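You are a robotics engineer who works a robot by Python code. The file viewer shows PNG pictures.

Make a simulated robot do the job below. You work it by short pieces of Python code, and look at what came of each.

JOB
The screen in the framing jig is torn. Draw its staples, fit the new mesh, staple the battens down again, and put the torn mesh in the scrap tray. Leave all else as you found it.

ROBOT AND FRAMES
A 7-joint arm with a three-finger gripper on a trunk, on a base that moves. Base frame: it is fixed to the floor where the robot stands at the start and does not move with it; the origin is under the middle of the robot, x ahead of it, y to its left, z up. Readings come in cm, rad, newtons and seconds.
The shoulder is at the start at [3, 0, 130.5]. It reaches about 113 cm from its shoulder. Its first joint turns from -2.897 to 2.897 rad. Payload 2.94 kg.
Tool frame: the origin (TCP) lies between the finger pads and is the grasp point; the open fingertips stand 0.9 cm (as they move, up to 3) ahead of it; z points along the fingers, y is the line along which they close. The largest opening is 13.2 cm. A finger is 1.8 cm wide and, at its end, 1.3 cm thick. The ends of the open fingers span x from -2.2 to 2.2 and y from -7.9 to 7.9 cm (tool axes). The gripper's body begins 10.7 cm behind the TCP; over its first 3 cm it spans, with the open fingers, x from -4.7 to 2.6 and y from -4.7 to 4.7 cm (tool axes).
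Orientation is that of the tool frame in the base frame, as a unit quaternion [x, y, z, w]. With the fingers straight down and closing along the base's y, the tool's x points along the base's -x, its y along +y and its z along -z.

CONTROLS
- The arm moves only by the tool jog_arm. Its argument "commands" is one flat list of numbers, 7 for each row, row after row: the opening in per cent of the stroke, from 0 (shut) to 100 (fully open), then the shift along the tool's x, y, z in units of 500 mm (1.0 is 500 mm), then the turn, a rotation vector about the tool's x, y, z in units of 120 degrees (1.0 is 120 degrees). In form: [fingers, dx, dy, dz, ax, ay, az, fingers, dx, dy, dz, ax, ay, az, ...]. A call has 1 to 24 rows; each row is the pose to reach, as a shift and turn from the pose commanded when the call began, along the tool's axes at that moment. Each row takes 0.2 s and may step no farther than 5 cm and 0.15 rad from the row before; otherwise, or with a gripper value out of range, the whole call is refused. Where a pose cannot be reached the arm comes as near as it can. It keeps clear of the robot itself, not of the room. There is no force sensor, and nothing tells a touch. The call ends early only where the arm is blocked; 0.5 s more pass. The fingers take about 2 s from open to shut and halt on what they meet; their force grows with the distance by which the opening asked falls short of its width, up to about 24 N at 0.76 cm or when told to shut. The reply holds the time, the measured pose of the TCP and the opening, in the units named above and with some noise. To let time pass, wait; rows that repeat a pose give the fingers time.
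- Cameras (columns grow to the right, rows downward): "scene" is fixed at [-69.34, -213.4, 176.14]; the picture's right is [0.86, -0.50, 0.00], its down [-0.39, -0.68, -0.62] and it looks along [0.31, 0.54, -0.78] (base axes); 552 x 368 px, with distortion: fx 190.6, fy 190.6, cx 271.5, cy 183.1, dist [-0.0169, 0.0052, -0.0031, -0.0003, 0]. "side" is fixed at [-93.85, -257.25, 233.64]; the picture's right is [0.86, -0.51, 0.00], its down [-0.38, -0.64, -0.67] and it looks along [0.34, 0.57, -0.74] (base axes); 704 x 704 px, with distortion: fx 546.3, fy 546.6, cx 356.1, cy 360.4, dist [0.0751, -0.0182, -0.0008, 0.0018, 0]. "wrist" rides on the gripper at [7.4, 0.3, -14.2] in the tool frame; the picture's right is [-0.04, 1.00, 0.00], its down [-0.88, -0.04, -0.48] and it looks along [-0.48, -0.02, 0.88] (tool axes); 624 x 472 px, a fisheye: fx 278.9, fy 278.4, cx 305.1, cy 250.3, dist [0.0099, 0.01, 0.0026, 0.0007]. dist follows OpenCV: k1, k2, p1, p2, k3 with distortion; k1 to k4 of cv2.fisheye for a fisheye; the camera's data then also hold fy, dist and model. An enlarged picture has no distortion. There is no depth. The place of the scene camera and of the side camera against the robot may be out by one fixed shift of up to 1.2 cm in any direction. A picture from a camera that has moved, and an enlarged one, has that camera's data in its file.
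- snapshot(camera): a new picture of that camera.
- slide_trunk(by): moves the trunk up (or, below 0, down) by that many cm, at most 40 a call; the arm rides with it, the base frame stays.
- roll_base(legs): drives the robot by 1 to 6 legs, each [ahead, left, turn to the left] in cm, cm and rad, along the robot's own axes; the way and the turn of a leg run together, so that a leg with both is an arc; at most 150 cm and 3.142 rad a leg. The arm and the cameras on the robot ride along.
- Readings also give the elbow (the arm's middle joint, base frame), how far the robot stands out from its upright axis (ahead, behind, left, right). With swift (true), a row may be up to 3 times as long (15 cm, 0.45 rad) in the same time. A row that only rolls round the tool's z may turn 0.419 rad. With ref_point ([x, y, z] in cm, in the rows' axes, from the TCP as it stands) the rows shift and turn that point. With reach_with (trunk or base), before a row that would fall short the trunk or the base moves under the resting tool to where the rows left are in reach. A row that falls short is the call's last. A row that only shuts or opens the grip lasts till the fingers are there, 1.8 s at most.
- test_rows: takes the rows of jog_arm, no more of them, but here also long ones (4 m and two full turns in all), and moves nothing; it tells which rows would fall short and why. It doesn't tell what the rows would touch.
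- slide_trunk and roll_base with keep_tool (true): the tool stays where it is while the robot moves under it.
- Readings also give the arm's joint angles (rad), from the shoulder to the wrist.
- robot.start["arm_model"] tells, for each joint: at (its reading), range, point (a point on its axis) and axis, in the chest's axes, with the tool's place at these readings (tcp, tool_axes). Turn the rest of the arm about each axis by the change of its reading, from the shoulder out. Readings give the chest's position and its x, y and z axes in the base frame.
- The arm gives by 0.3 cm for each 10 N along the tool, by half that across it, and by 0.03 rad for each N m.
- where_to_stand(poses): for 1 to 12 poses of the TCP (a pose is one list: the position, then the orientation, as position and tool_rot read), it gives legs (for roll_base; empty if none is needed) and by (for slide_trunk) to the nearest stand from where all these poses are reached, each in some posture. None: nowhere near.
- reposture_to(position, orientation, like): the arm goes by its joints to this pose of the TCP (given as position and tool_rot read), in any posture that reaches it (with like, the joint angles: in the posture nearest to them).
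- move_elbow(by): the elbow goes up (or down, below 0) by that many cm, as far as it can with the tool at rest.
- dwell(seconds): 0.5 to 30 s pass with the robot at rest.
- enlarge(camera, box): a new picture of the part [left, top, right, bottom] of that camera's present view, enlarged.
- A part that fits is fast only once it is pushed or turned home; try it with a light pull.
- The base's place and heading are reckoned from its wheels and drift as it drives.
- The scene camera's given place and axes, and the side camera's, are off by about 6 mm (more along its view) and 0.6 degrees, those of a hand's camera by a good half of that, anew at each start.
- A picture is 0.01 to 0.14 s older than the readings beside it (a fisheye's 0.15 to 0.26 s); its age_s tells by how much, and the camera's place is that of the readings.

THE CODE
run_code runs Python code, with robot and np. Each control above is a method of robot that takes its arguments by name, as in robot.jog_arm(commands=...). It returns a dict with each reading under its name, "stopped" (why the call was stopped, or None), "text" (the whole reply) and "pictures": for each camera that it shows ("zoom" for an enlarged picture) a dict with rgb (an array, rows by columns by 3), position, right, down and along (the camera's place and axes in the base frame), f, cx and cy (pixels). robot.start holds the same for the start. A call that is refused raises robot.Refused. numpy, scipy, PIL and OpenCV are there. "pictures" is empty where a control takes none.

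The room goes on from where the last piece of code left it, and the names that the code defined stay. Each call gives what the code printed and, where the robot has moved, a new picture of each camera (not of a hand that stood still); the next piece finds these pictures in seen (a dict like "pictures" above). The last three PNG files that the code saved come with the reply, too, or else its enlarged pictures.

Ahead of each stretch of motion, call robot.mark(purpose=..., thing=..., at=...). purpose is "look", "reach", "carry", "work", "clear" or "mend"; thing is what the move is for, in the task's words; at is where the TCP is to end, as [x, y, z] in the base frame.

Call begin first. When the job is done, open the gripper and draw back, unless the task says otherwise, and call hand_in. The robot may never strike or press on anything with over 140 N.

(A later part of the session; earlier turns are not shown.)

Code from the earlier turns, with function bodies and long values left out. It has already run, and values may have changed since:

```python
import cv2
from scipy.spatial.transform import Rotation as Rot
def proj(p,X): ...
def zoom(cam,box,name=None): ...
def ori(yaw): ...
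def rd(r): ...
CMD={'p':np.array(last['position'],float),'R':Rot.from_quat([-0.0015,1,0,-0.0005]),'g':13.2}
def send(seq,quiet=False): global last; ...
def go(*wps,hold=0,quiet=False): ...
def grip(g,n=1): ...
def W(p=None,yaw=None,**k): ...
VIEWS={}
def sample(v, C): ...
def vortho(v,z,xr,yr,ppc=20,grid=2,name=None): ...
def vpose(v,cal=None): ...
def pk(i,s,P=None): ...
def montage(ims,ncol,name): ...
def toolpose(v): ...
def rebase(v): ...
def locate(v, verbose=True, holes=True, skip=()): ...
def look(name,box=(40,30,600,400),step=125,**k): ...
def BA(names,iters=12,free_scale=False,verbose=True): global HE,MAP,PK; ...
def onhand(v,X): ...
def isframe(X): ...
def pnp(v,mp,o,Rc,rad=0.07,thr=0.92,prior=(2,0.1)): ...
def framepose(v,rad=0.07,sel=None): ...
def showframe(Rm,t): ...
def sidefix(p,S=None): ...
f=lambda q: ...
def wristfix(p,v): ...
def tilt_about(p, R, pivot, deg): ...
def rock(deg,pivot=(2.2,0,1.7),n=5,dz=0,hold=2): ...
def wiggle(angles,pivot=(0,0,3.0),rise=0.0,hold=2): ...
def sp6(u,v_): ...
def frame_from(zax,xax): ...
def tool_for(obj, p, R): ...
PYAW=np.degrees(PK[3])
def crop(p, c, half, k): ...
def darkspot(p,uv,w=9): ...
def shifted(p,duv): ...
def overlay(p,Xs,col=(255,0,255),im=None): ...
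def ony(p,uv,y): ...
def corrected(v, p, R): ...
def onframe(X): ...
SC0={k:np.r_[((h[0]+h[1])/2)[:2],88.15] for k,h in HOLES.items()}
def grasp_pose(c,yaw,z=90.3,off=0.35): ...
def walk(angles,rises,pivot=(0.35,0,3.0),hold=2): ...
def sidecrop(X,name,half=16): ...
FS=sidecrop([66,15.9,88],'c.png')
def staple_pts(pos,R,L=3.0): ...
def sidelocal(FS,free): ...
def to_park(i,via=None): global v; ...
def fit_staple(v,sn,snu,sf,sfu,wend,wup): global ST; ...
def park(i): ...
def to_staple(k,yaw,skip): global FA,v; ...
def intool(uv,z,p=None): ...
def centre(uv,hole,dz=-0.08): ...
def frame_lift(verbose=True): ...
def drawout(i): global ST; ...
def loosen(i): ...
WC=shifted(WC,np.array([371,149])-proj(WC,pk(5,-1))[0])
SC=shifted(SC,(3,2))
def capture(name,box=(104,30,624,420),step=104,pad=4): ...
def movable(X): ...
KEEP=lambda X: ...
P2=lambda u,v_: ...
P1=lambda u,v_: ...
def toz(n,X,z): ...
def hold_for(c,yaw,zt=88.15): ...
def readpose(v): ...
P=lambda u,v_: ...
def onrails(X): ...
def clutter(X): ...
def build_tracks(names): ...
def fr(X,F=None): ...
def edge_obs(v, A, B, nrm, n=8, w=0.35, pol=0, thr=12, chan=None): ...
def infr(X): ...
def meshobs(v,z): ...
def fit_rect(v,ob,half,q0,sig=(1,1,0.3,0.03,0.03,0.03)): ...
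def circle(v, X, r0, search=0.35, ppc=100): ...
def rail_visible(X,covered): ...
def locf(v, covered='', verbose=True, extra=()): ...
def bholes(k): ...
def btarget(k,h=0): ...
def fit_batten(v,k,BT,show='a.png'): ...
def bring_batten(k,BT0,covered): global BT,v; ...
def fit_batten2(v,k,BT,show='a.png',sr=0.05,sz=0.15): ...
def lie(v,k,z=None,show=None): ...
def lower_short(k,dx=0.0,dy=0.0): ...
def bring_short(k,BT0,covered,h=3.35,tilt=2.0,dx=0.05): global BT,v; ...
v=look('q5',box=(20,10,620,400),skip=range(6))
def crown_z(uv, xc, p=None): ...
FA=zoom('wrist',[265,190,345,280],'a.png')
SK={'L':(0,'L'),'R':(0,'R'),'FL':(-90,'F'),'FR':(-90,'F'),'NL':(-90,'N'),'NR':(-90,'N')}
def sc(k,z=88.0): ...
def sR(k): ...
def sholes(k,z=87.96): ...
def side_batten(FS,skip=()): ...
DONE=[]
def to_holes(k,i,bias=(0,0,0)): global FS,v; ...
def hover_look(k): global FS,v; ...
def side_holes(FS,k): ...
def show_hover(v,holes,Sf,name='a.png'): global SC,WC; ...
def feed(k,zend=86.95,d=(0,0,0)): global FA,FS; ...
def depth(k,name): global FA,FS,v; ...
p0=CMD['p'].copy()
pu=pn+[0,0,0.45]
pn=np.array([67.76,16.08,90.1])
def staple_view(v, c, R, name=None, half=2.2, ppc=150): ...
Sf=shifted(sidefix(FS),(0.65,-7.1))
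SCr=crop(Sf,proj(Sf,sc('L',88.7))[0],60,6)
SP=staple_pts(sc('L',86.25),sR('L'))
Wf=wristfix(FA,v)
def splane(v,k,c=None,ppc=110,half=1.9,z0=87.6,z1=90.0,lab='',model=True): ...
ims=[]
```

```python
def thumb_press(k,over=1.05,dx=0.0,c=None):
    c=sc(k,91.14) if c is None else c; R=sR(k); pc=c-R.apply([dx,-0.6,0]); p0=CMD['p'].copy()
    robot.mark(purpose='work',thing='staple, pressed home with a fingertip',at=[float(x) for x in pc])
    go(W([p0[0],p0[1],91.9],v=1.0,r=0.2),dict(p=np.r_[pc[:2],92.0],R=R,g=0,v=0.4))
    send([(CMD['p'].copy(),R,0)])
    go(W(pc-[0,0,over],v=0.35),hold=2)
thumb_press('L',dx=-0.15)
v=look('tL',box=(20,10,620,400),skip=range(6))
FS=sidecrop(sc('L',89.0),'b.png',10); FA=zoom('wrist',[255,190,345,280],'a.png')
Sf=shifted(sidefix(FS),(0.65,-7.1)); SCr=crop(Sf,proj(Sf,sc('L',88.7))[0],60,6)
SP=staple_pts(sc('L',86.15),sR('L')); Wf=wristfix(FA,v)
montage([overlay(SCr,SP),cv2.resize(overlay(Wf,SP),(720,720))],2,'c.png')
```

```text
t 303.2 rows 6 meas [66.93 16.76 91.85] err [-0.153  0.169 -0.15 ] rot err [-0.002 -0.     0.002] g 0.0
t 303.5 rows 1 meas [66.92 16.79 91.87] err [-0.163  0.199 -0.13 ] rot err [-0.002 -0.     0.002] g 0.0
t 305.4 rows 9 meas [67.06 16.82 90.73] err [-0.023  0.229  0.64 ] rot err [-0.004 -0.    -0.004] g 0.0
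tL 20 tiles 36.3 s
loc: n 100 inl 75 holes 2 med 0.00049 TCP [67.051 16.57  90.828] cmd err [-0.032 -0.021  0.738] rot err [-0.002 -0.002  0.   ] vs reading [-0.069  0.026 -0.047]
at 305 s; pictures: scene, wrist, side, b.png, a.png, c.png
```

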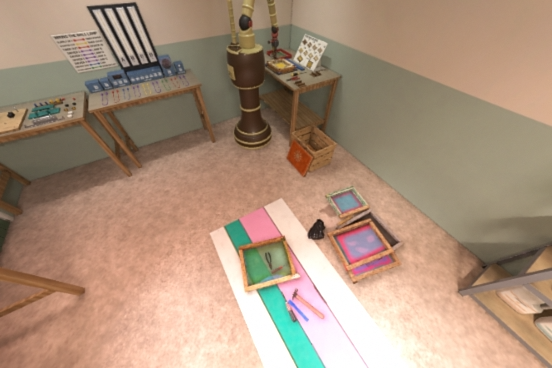

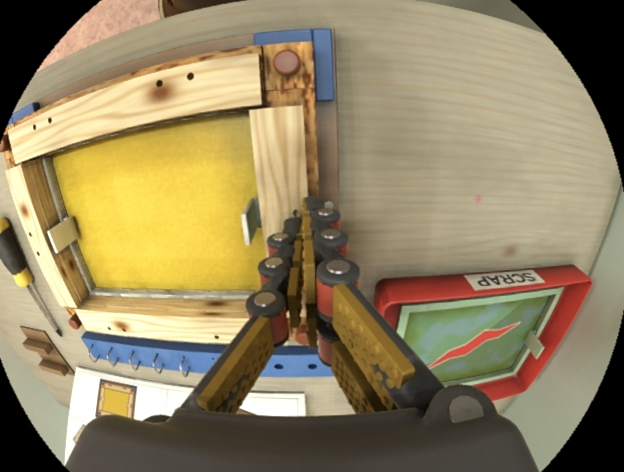

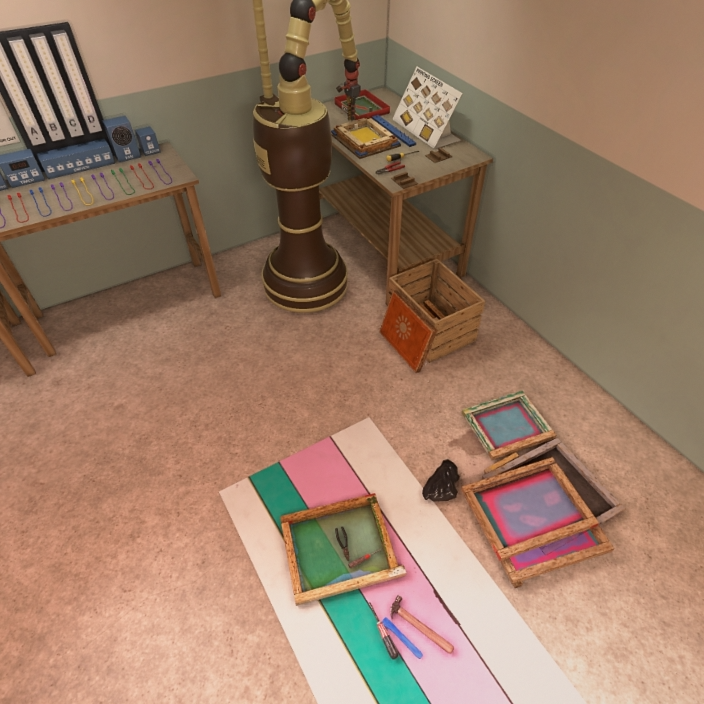

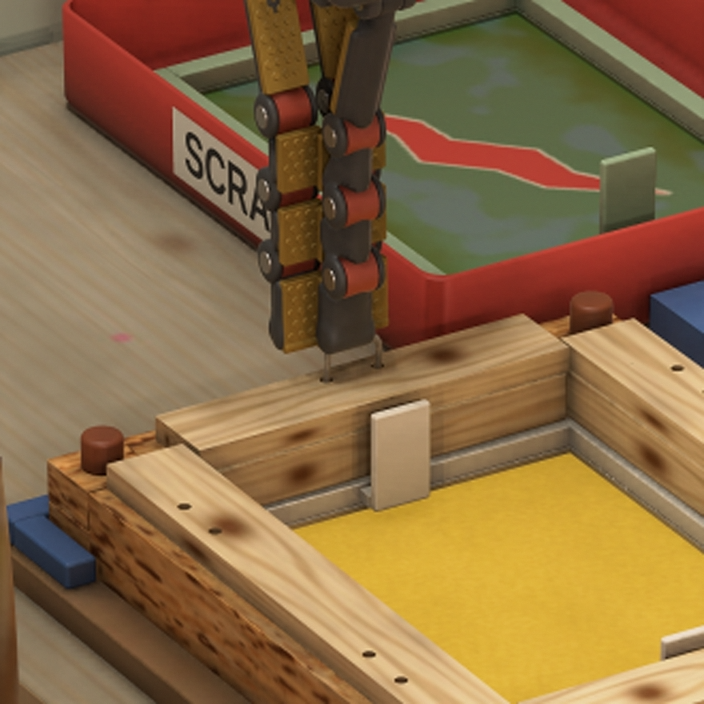

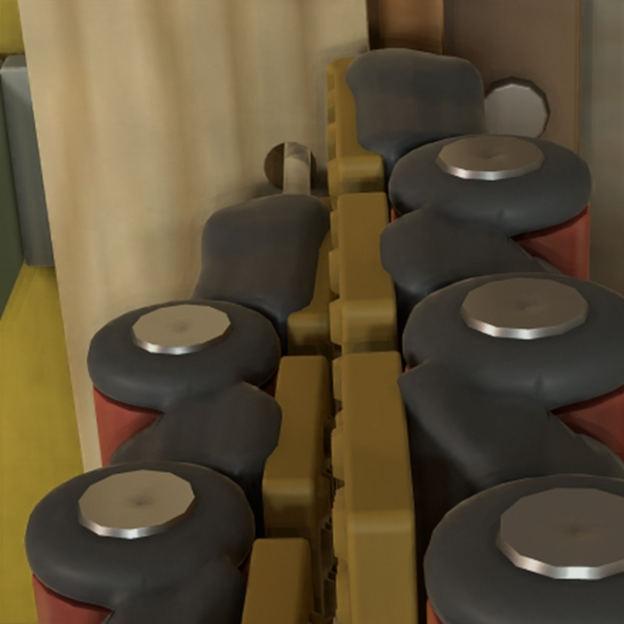

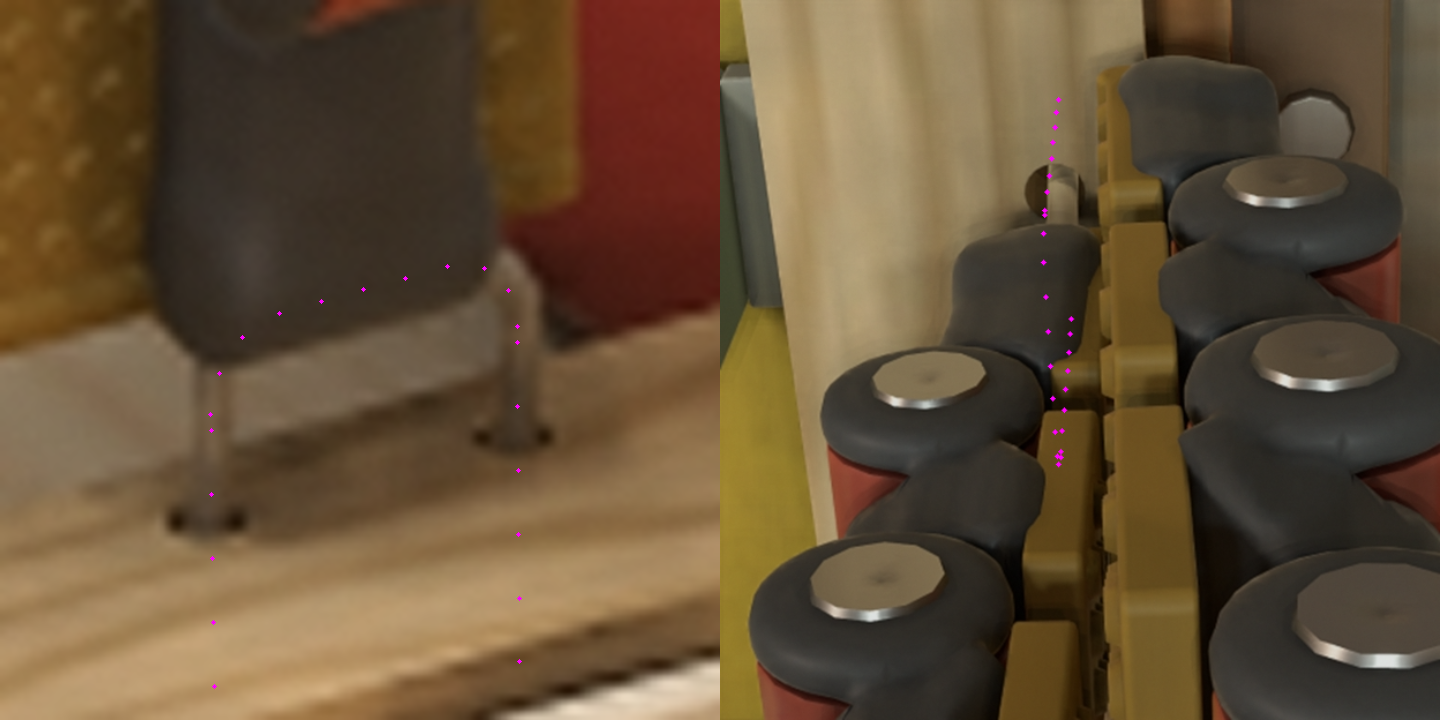

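```python
p0=CMD['p'].copy()
send([(p0-[0,0,0.25],CMD['R'],0)]+[(p0-[0,0,0.45],CMD['R'],0)]*2)
FS2=sidecrop(sc('L',89.0),None,10)
pg,Rg=grasp_pose(sc('L')+[0,0.02,0],0,z=90.2,off=0.0); Rg=sR('L')
robot.mark(purpose='reach',thing='staple in the left batten, for a light pull',at=[float(x) for x in pg])
go(W([p0[0],p0[1],91.9],v=0.9,r=0.2),dict(p=np.r_[pg[:2],92.0],R=Rg,g=1.5,v=0.4))
send([(CMD['p'].copy(),Rg,1.5)])
go(W(pg,v=0.8),hold=2)
depth('L','oL2')
Sf=shifted(sidefix(FS),(0.65,-7.1)); SCr=crop(Sf,proj(Sf,sc('L',88.7))[0],60,6)
S2=shifted(sidefix(FS2),(0.65,-7.1)); SC2=crop(S2,proj(S2,sc('L',88.7))[0],60,6)
SP=staple_pts(sc('L',86.15),sR('L')); Wf=wristfix(FA,v)
montage([overlay(SC2,SP),overlay(SCr,SP)],2,'c.png')
a,b=toolpose(v); hc=b.inv().apply(sc('L',87.96)-a); print(hc)
```

```text
t 306.1 rows 3 meas [66.86 16.83 90.58] err [-0.223  0.239  0.94 ] rot err [-0.008  0.006  0.004] g 0.0
t 307.9 rows 6 meas [67.26 16.24 91.91] err [ 0.024  0.228 -0.09 ] rot err [-0.     0.002  0.002] g 1.48
t 308.2 rows 1 meas [67.27 16.23 91.91] err [ 0.034  0.218 -0.09 ] rot err [-0.     0.002  0.002] g 1.48
t 309.6 rows 6 meas [67.1  16.17 90.09] err [-0.136  0.158 -0.11 ] rot err [-0.     0.002  0.002] g 1.48
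oL2 20 tiles 30.9 s
loc: n 95 inl 69 holes 2 med 0.00053 TCP [67.121 15.914 90.148] cmd err [-0.115 -0.098 -0.052] rot err [0.    0.003 0.003] vs reading [-0.124 -0.023  0.017]
holes centre in tool [-0.121  0.076  2.188]
[-0.121  0.076  2.188]
at 310 s; pictures: scene, wrist, side, b.png, a.png, c.png
```

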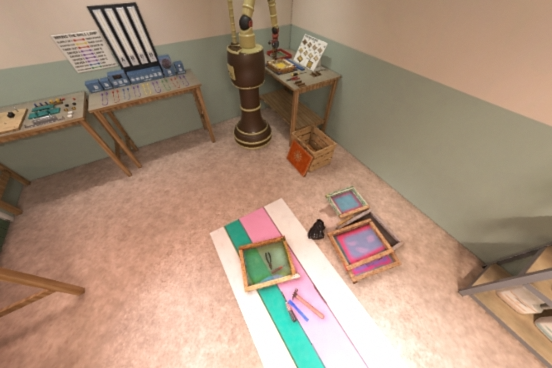

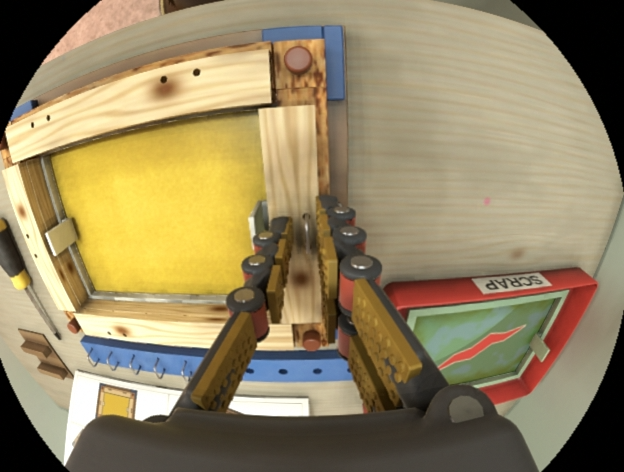

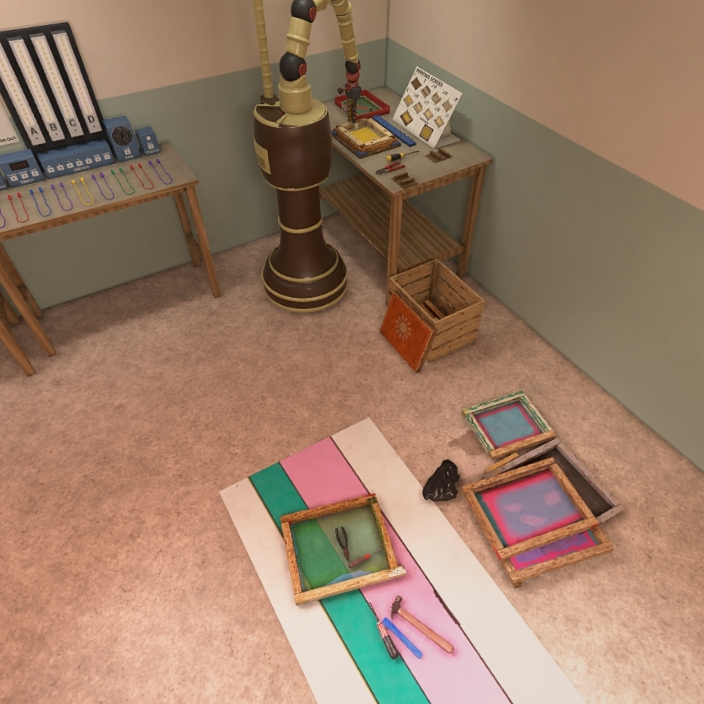

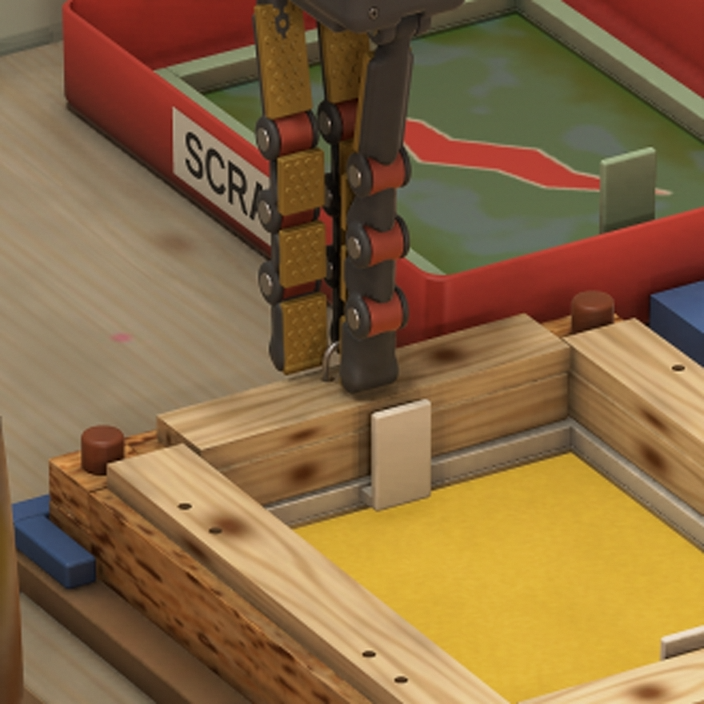

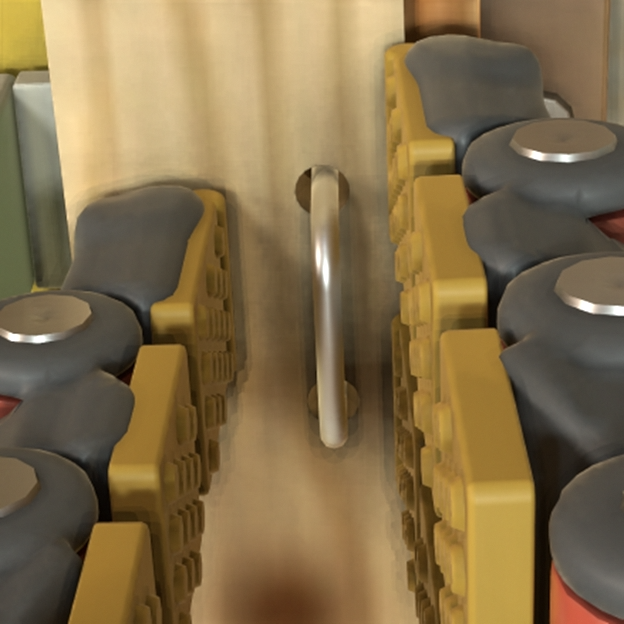

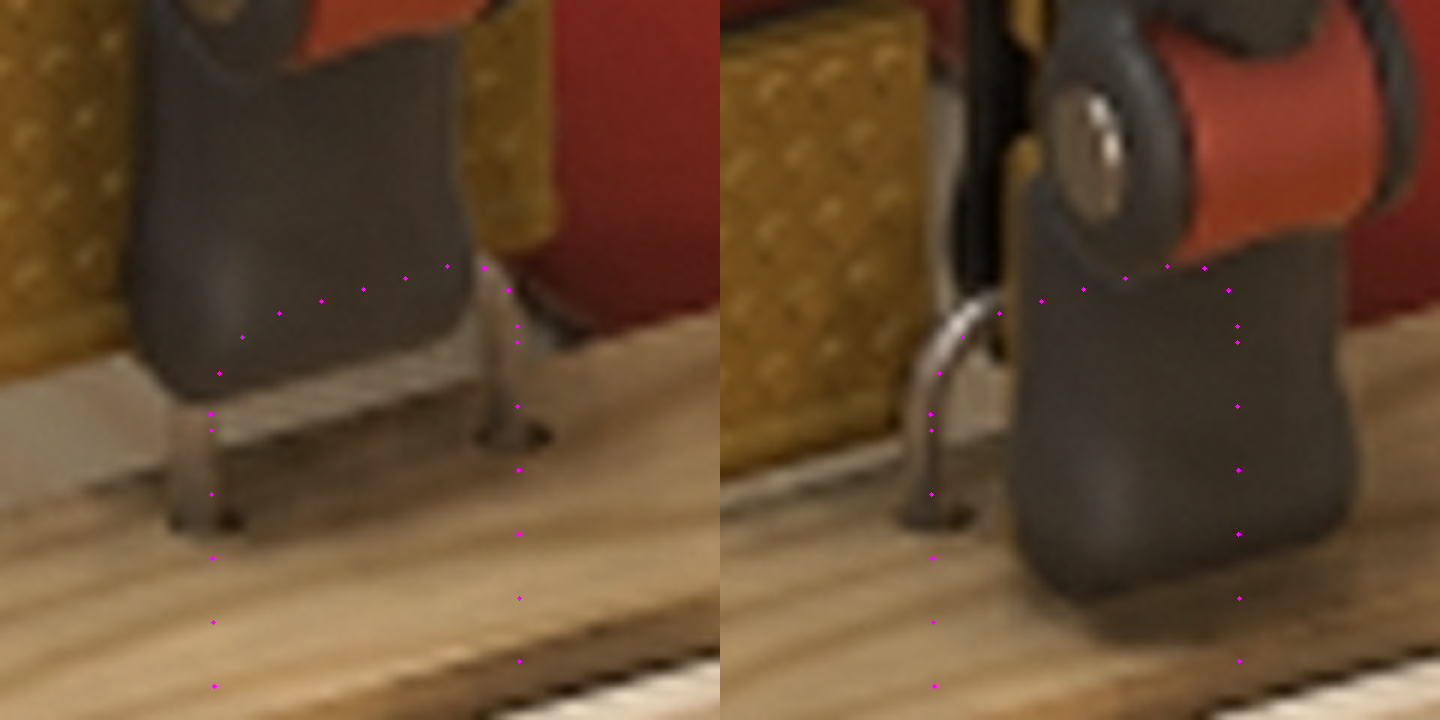

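```python
print('near hole',intool((322,188),hc[2]),'far hole',intool((334,402),hc[2]))
for xc in (-0.12,-0.17): cz=crown_z((334,448),xc); print('crown world z',a[2]-cz)
pn=CMD['p']+[0,0.1,0]
robot.mark(purpose='work',thing='staple, light pull to check it',at=[float(x) for x in pn+[0,0,0.45]])
send([(pn,CMD['R'],1.0),(pn,CMD['R'],0),(pn,CMD['R'],0)]); 
send([(pn+[0,0,0.25],CMD['R'],0)]+[(pn+[0,0,0.42],CMD['R'],0)]*2)
frame_lift(); sidecrop(sc('L',89.0),'b.png',10)
```

```text
near hole [0.861 0.131 2.188] far hole [-1.378  0.156  2.188]
crown world z 89.28459399512457
crown world z 89.19571398605322
t 310.9 rows 3 meas [67.16 16.32 89.97] err [-0.076  0.208 -0.23 ] rot err [-0.     0.004  0.004] g 0.25
t 311.7 rows 3 meas [67.09 16.33 90.38] err [-0.146  0.218 -0.24 ] rot err [-0.     0.004  0.002] g 0.25
peg lift {'NR': 0.01, 'FR': 0.04, 'NL': 0.31, 'FL': 0.35}
at 312 s; pictures: scene, wrist, side, b.png
```

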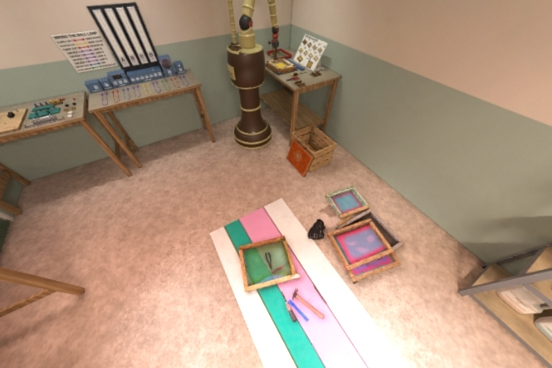

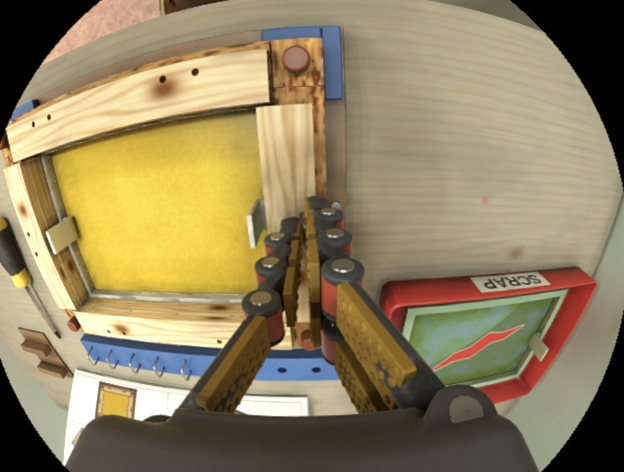

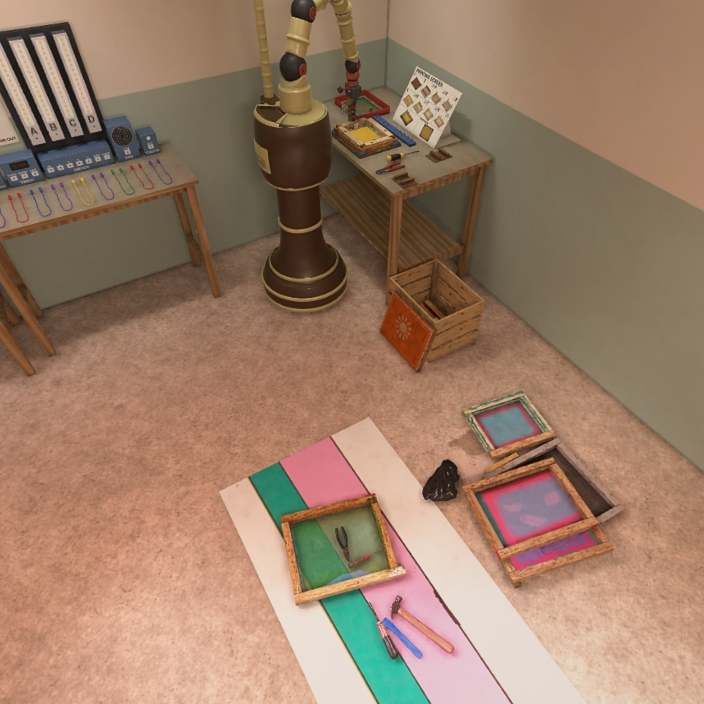

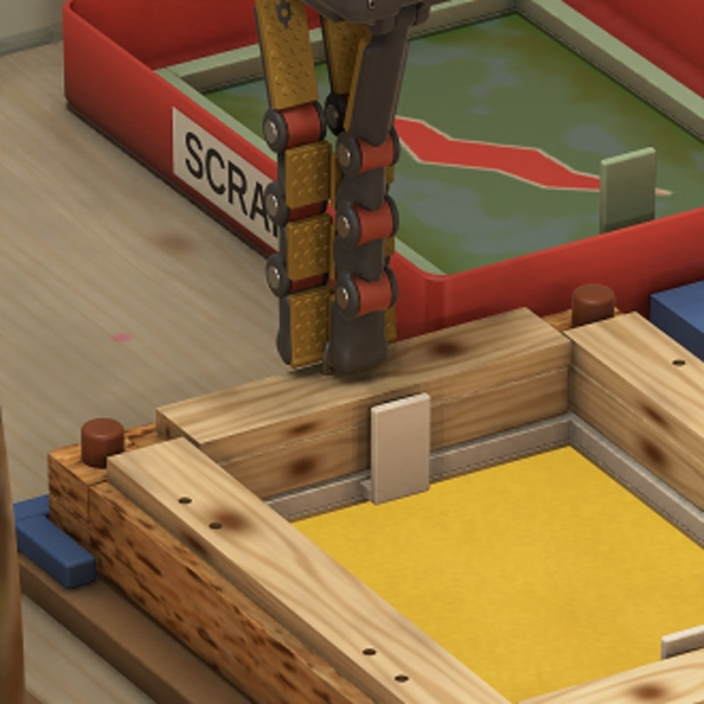

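```python
DONE.append('L')
def next_staple(i,off=0.05,z=87.32):
    global v,FA,hc
    pn=CMD['p'].copy()
    robot.mark(purpose='clear',thing='staple in the batten',at=[float(x) for x in np.r_[pn[:2],92.2]])
    grip(1.5,1)
    pg,Rg=grasp_pose(pk(i,0),PYAW,z=z,off=off)
    robot.mark(purpose='reach',thing='staple in the parking block',at=[float(x) for x in pg])
    d=np.r_[(pg-pn)[:2],0]; d/=np.linalg.norm(d)
    go(W([pn[0],pn[1],92.2],v=1.3),W(np.r_[pn[:2],93.4]+d*0.9,v=2.5,r=1.1),dict(p=pg+[0,0,5.6]-d*0.5,R=Rg,v=4,r=2.0),dict(p=pg+[0,0,2.0],v=2),dict(p=pg,v=1.0),hold=2)
    v=look('q%d'%i,box=(20,10,620,400),skip=range(6))
    a,b=toolpose(v); hc=b.inv().apply(pk(i,0)-a); print('holes centre in tool',hc)
    FA=zoom('wrist',[265,190,345,280],'a.png'); frame_lift()
p0=CMD['p'].copy()
send([(p0-[0,0,0.3],CMD['R'],0),(p0-[0,0,0.65],CMD['R'],0),(p0-[0,0,0.42],CMD['R'],0)])
next_staple(4)
Sf=sidecrop(sc('L',89.0),None,10); Sf=shifted(sidefix(Sf),(0.65,-7.1)); SCr=crop(Sf,proj(Sf,sc('L',88.7))[0],60,6)
montage([overlay(SCr,staple_pts(sc('L',86.15),sR('L')))],1,'b.png')
```

```text
t 312.7 rows 3 meas [67.2  16.37 90.09] err [-0.036  0.258 -0.11 ] rot err [-0.     0.002  0.002] g 0.25
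t 313.6 rows 1 meas [67.24 16.3  90.18] err [ 0.004  0.188 -0.02 ] rot err [-0.002  0.004  0.002] g 1.48
t 316.7 rows 15 meas [86.69  0.92 87.08] err [-0.109  0.3   -0.24 ] rot err [-0.002  0.004  0.003] g 1.48
q4 20 tiles 36.9 s
loc: n 156 inl 122 holes 4 med 0.00051 TCP [86.788  0.597 87.186] cmd err [-0.01  -0.023 -0.134] rot err [-0.001  0.006  0.003] vs reading [ 0.094 -0.054  0.02 ]
holes centre in tool [0.022 0.026 2.851]
peg lift {'NR': 0.01, 'FR': 0.03, 'NL': 0.02, 'FL': 0.06}
at 317 s; pictures: scene, wrist, side, a.png, b.png
```

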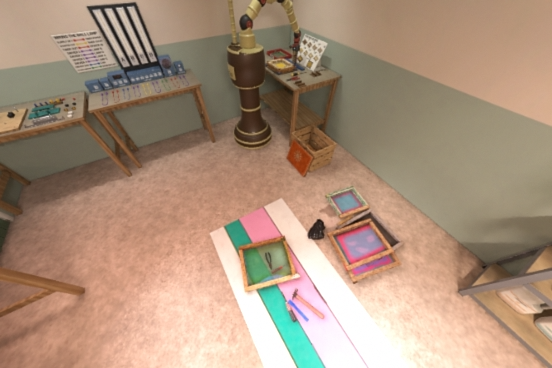

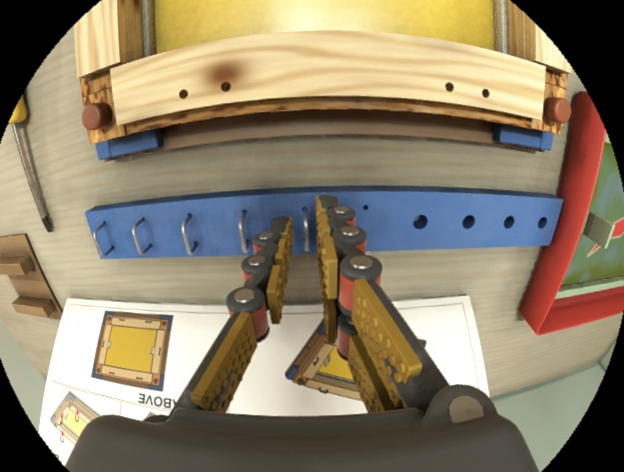

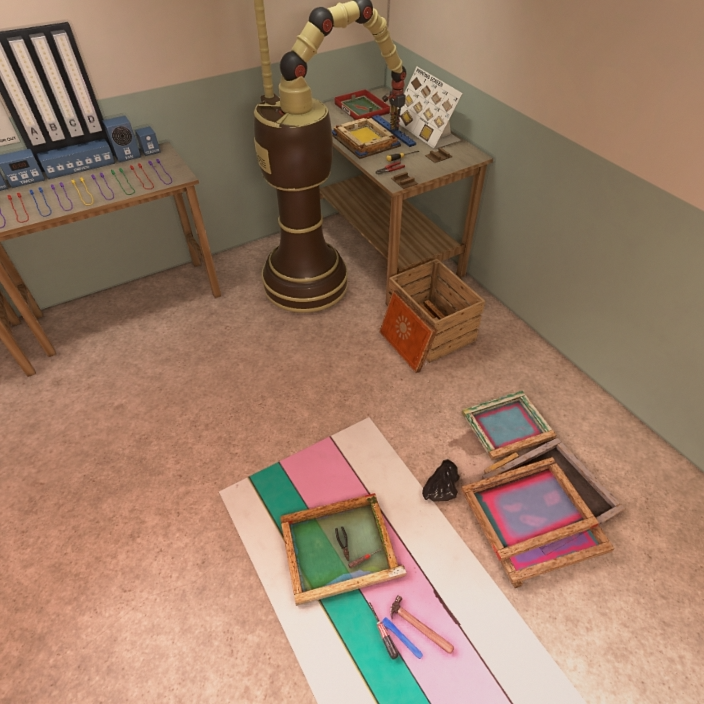

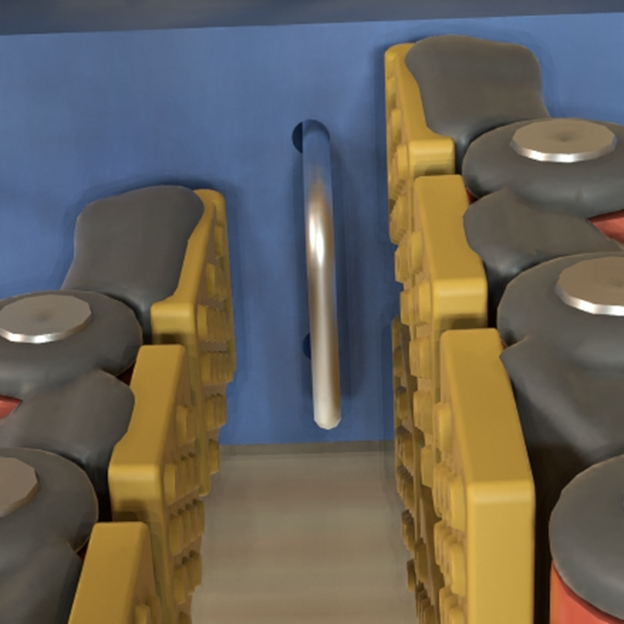

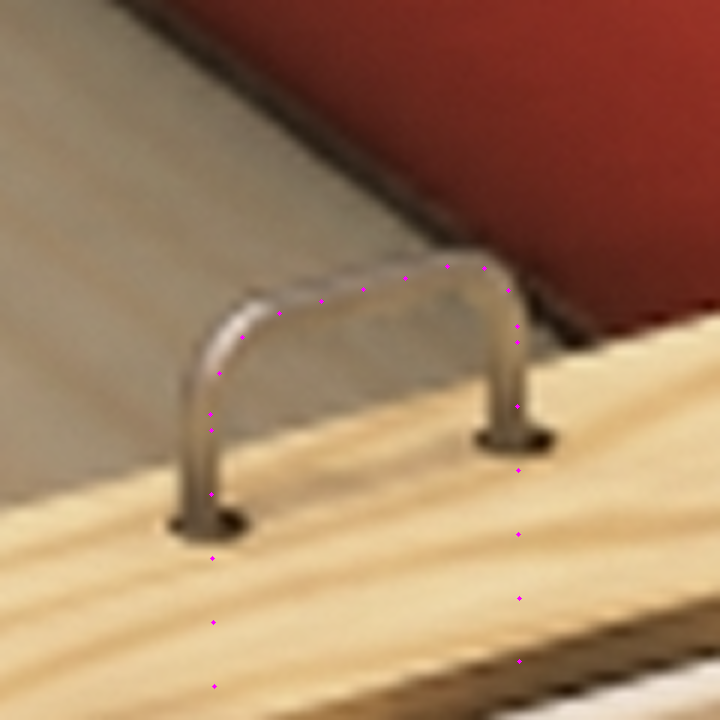

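```python
def hover_look(k):
    global v,FS
    v=look('h'+k,box=(20,10,620,400),skip=range(6))
    for kk in 'NFRL': lie(v,kk,z=87.96)
    FS=sidecrop(sc(k,89.0),None,14)
    show_hover(v,sholes(k),side_holes(FS,k))
    montage([splane(v,kk,lab='new') for kk in DONE],3,'b.png')
cz=crown_z((328,429),hc[0]); print(cz)
ST=(np.array([hc[0],-0.04,cz+3.0]),Rot.identity())
grip(0,1)
to_holes('FL',4,bias=np.array([0.03,0.03,0.05]))
```

```text
0.9735763996387359
t 317.5 rows 1 meas [86.84  0.86 87.17] err [ 0.041  0.24  -0.15 ] rot err [-0.002  0.004  0.003] g 0.23
t 322.2 rows 23 meas [77.78  9.3  92.75] err [-0.095  0.286 -0.124] rot err [0.006 0.    0.   ] g 0.23
hFL 20 tiles 38.4 s
loc: n 136 inl 104 holes 4 med 0.00044 TCP [77.908  8.98  92.813] cmd err [ 0.034 -0.035 -0.061] rot err [ 0.006 -0.001 -0.001] vs reading [-0.006 -0.004 -0.033]
N [-7.6 -0.8  0. ] [0.   0.08 0.  ] (np.float32(0.38729843),)
N [-5.4 -0.8  0. ] [0.015 0.075 0.   ] (np.float32(0.3766708),)
N [ 5.4 -0.8  0. ] [0.055 0.055 0.   ] (np.float32(0.38704184),)
N [ 7.6 -0.8  0. ] [0.08 0.04 0.  ] (np.float32(0.38729843),)
F [-7.6  0.8  0. ] [0.061 0.15  0.   ] (np.float32(0.3072618),)
F [-5.4  0.8  0. ] [0.071 0.14  0.   ] (np.float32(0.215535),)
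F [5.4 0.8 0. ] [-0.155 -0.079  0.   ] (np.float32(0.15525724),)
F [7.6 0.8 0. ] [0.081 0.125 0.   ] (np.float32(0.29840925),)
R [-1.1 -0.8  0. ] None None
R [ 1.1 -0.8  0. ] None None
L [-1.1  0.8  0. ] [0.105 0.049 0.   ] (np.float32(0.32514045),)
L [1.1 0.8 0. ] [0.11  0.039 0.   ] (np.float32(0.26628247),)
side shift [[-0.9, -4.8], [-0.7, -5.0]]
pred side [[285.0, 433.0], [291.0, 111.0], [478.0, 575.0], [483.0, 382.0]] wrist [[1088.0, 221.0], [1076.0, 519.0]]
at 322 s; pictures: scene, wrist, side, a.png, b.png
```

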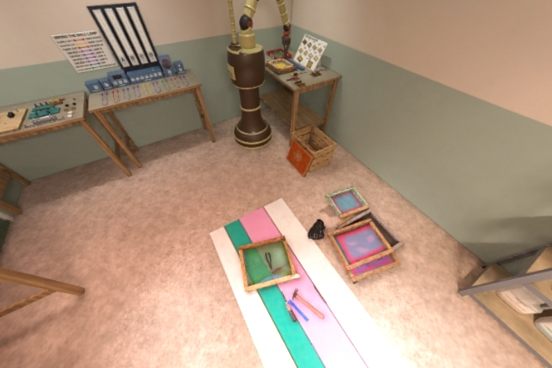

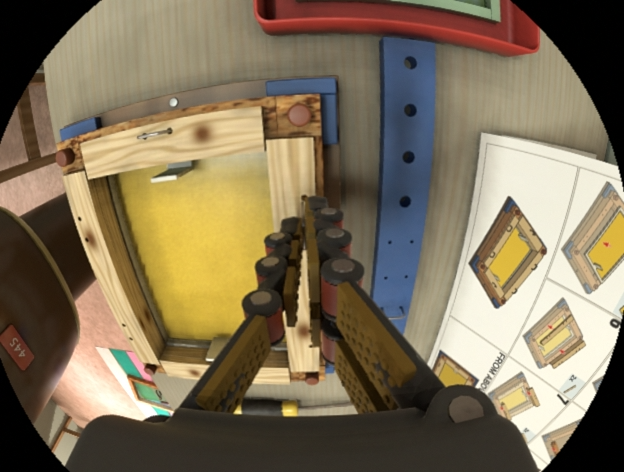

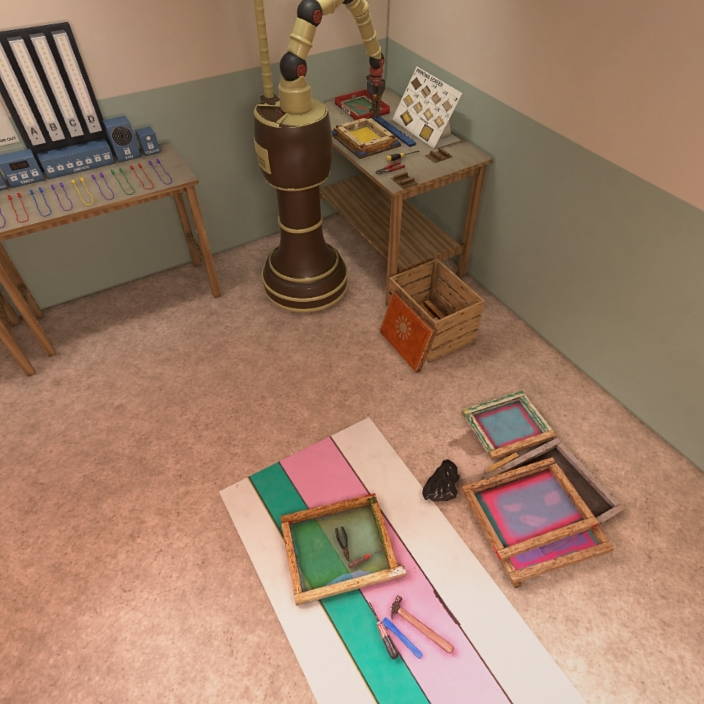

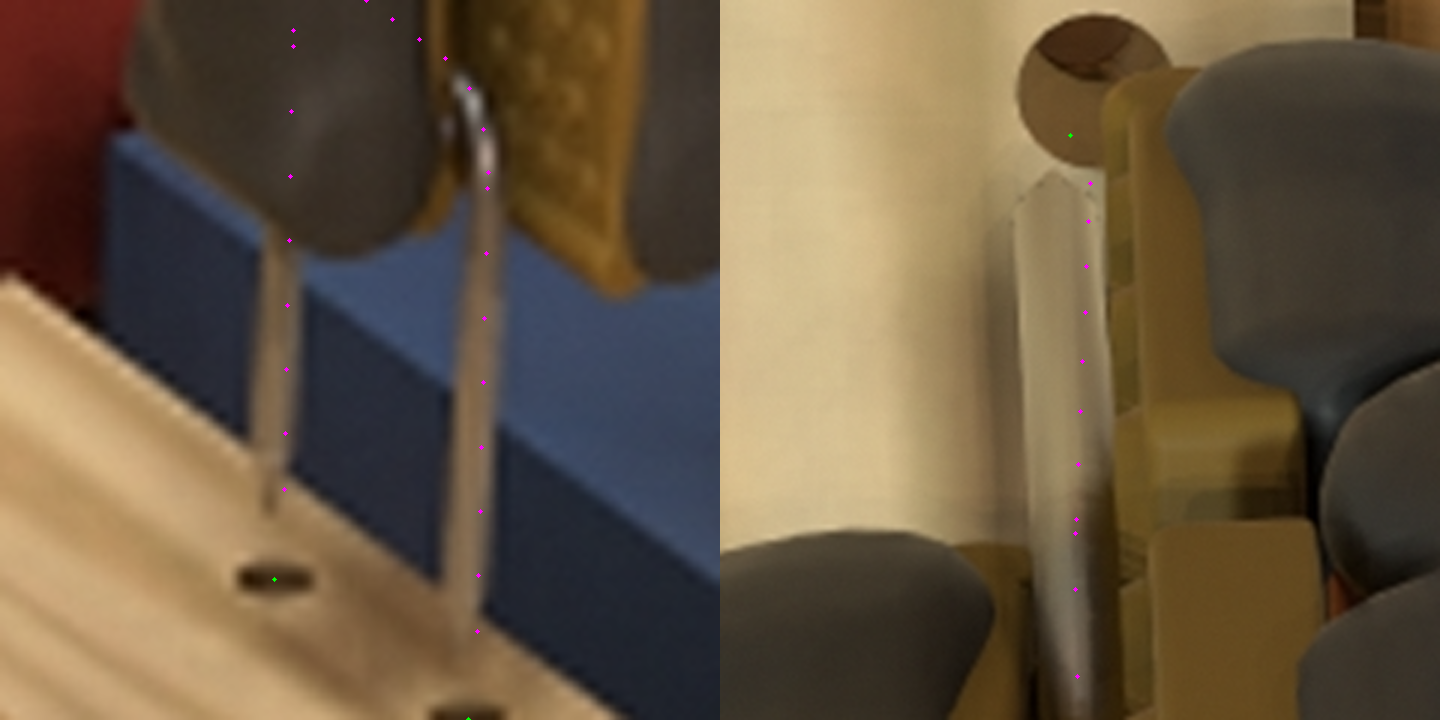

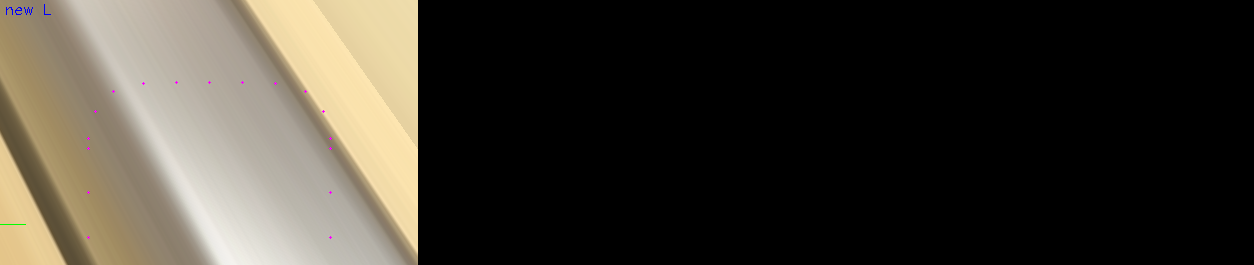

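```python
HOFF={k:np.zeros(3) for k in SK}
def sholes(k,z=87.96): return [sc(k,z)+HOFF[k]+sR(k).apply([s*1.1,0,0]) for s in (1,-1)]
def near_hole(k):
    X=sholes(k)[0]; d=circle(v,X,0.25,search=0.25); print('near hole',None if d is None else (d[0]-X,d[1]))
    if d is not None and d[1]>0.2: HOFF[k]=HOFF[k]+d[0]-X
    print('HOFF',HOFF[k])
def show_hover(v,holes,Sf,name='a.png'):
    global SC,WC
    a,b=toolpose(v); SP=staple_pts(a+b.apply(ST[0]),b*ST[1]); FA=zoom('wrist',[275,180,335,260]); Wf=wristfix(FA,v)
    SC=crop(Sf,proj(Sf,a+b.apply([ST[0][0],0,3.35]))[0],60,6); WC=crop(Wf,proj(Wf,SP[4])[0],120,3)
    montage([overlay(SC,holes,(0,255,0),overlay(SC,SP)),overlay(WC,holes,(0,255,0),overlay(WC,SP))],2,name)
    print('pred side',proj(SC,SP[[1,4,-2,-5]]).round(0).tolist(),'wrist',(proj(WC,SP[[1,7]])+[720,0]).round(0).tolist())
near_hole('FL'); show_hover(v,sholes('FL'),side_holes(FS,'FL'))
```

```text
near hole (array([0.08, 0.14, 0.  ]), np.float32(0.29920986))
HOFF [0.08 0.14 0.  ]
side shift [[-0.7, -2.8], [-0.5, -3.0]]
pred side [[256.0, 391.0], [260.0, 198.0], [449.0, 533.0], [454.0, 340.0]] wrist [[1088.0, 221.0], [1076.0, 519.0]]
at 322 s; pictures: a.png
```

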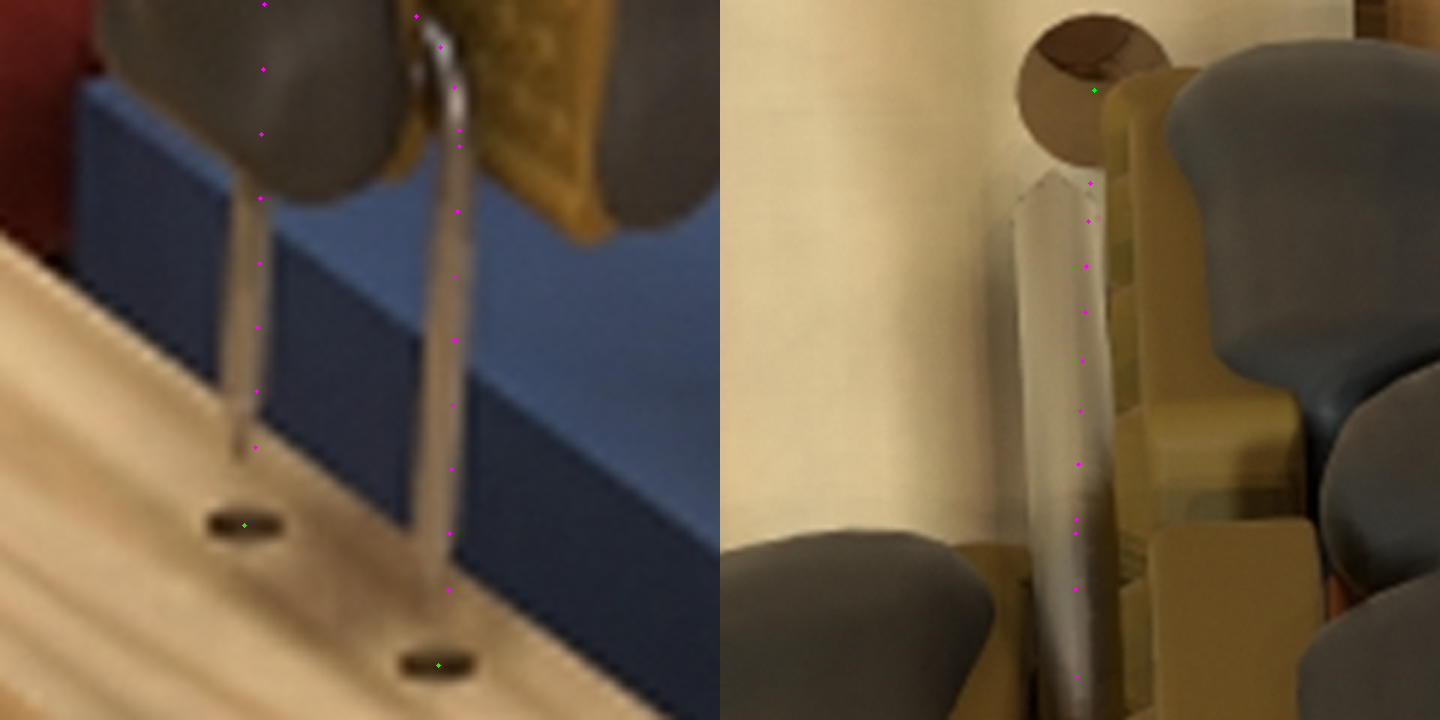

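```python
fit_staple(v,(241,402),(251,200),(434,543),(447,340),(1056,212),(1070,519))
def drive(k,d,over=0.7):
    global FS,FA,PH
    p1,R1=corrected(v,*tool_for(ST,sc(k,88.6)+d,sR(k))); print('corr',p1-CMD['p'],np.degrees((R1*CMD['R'].inv()).as_rotvec()))
    pe=p1-[0,0,88.6-86.95]; PH=p1-[0,0,88.6-86.15]
    robot.mark(purpose='work',thing='staple, into its holes and pressed home',at=[float(x) for x in PH])
    r=go(dict(p=p1,R=R1,v=0.22),W(pe,v=0.35))
    e=rd(r)[0]-CMD['p']
    if e[2]>0.22: print('resists early'); return
    go(W(PH-[0,0,over],v=0.3),hold=2)
def state(k,name):
    global v,FS,FA
    v=look(name,box=(20,10,620,400),skip=range(6)); a,b=toolpose(v); print('holes centre in tool',b.inv().apply(sc(k,87.96)+HOFF[k]-a),'crown if no slip',(a+b.apply(ST[0]+ST[1].apply([0,0,-3])))[2])
    FS=sidecrop(sc(k,89.0),None,14); FA=zoom('wrist',[265,190,345,280])
    Sf=shifted(sidefix(FS),SIDESH[k]); SCr=crop(Sf,proj(Sf,sc(k,88.7))[0],60,6); SP=staple_pts(sc(k,86.15)+HOFF[k],sR(k))
    montage([overlay(SCr,SP),cv2.resize(overlay(wristfix(FA,v),SP[4:-4]),(720,720))],2,'a.png')
SIDESH={'L':(0.65,-7.1),'FL':(-0.6,-2.9)}
drive('FL',np.array([0.06,0.11,0])); state('FL','pFL')
```

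```text
in hand [ 0.038 -0.136  4.021] [ 1.894  0.333 -0.024] res [ 0.1 -0.2 -0.2  0.2  0.2  0.4 -0.   0.   0.  -0.1  0.7  0.1  0.1  0. ]
world [77.776  9.041 88.792]
corr [-0.041  0.122 -0.19 ] [-0.658 -1.848  0.028]
t 324.1 rows 8 meas [77.94  9.37 91.  ] err [ 0.106  0.234 -0.034] rot err [ 0.006 -0.002 -0.   ] g 0.23
t 326.2 rows 9 meas [77.83  9.25 90.06] err [-0.004  0.114  0.526] rot err [ 0.005 -0.    -0.   ] g 0.23
pFL 20 tiles 34.8 s
loc: n 130 inl 93 holes 4 med 0.00055 TCP [77.88   9.057 90.165] cmd err [ 0.046 -0.079  0.632] rot err [ 0.008 -0.     0.   ] vs reading [-0.021 -0.112 -0.001]
holes centre in tool [ 0.098 -0.066  2.204] crown if no slip 89.14238018946031
at 326 s; pictures: scene, wrist, side, a.png
```

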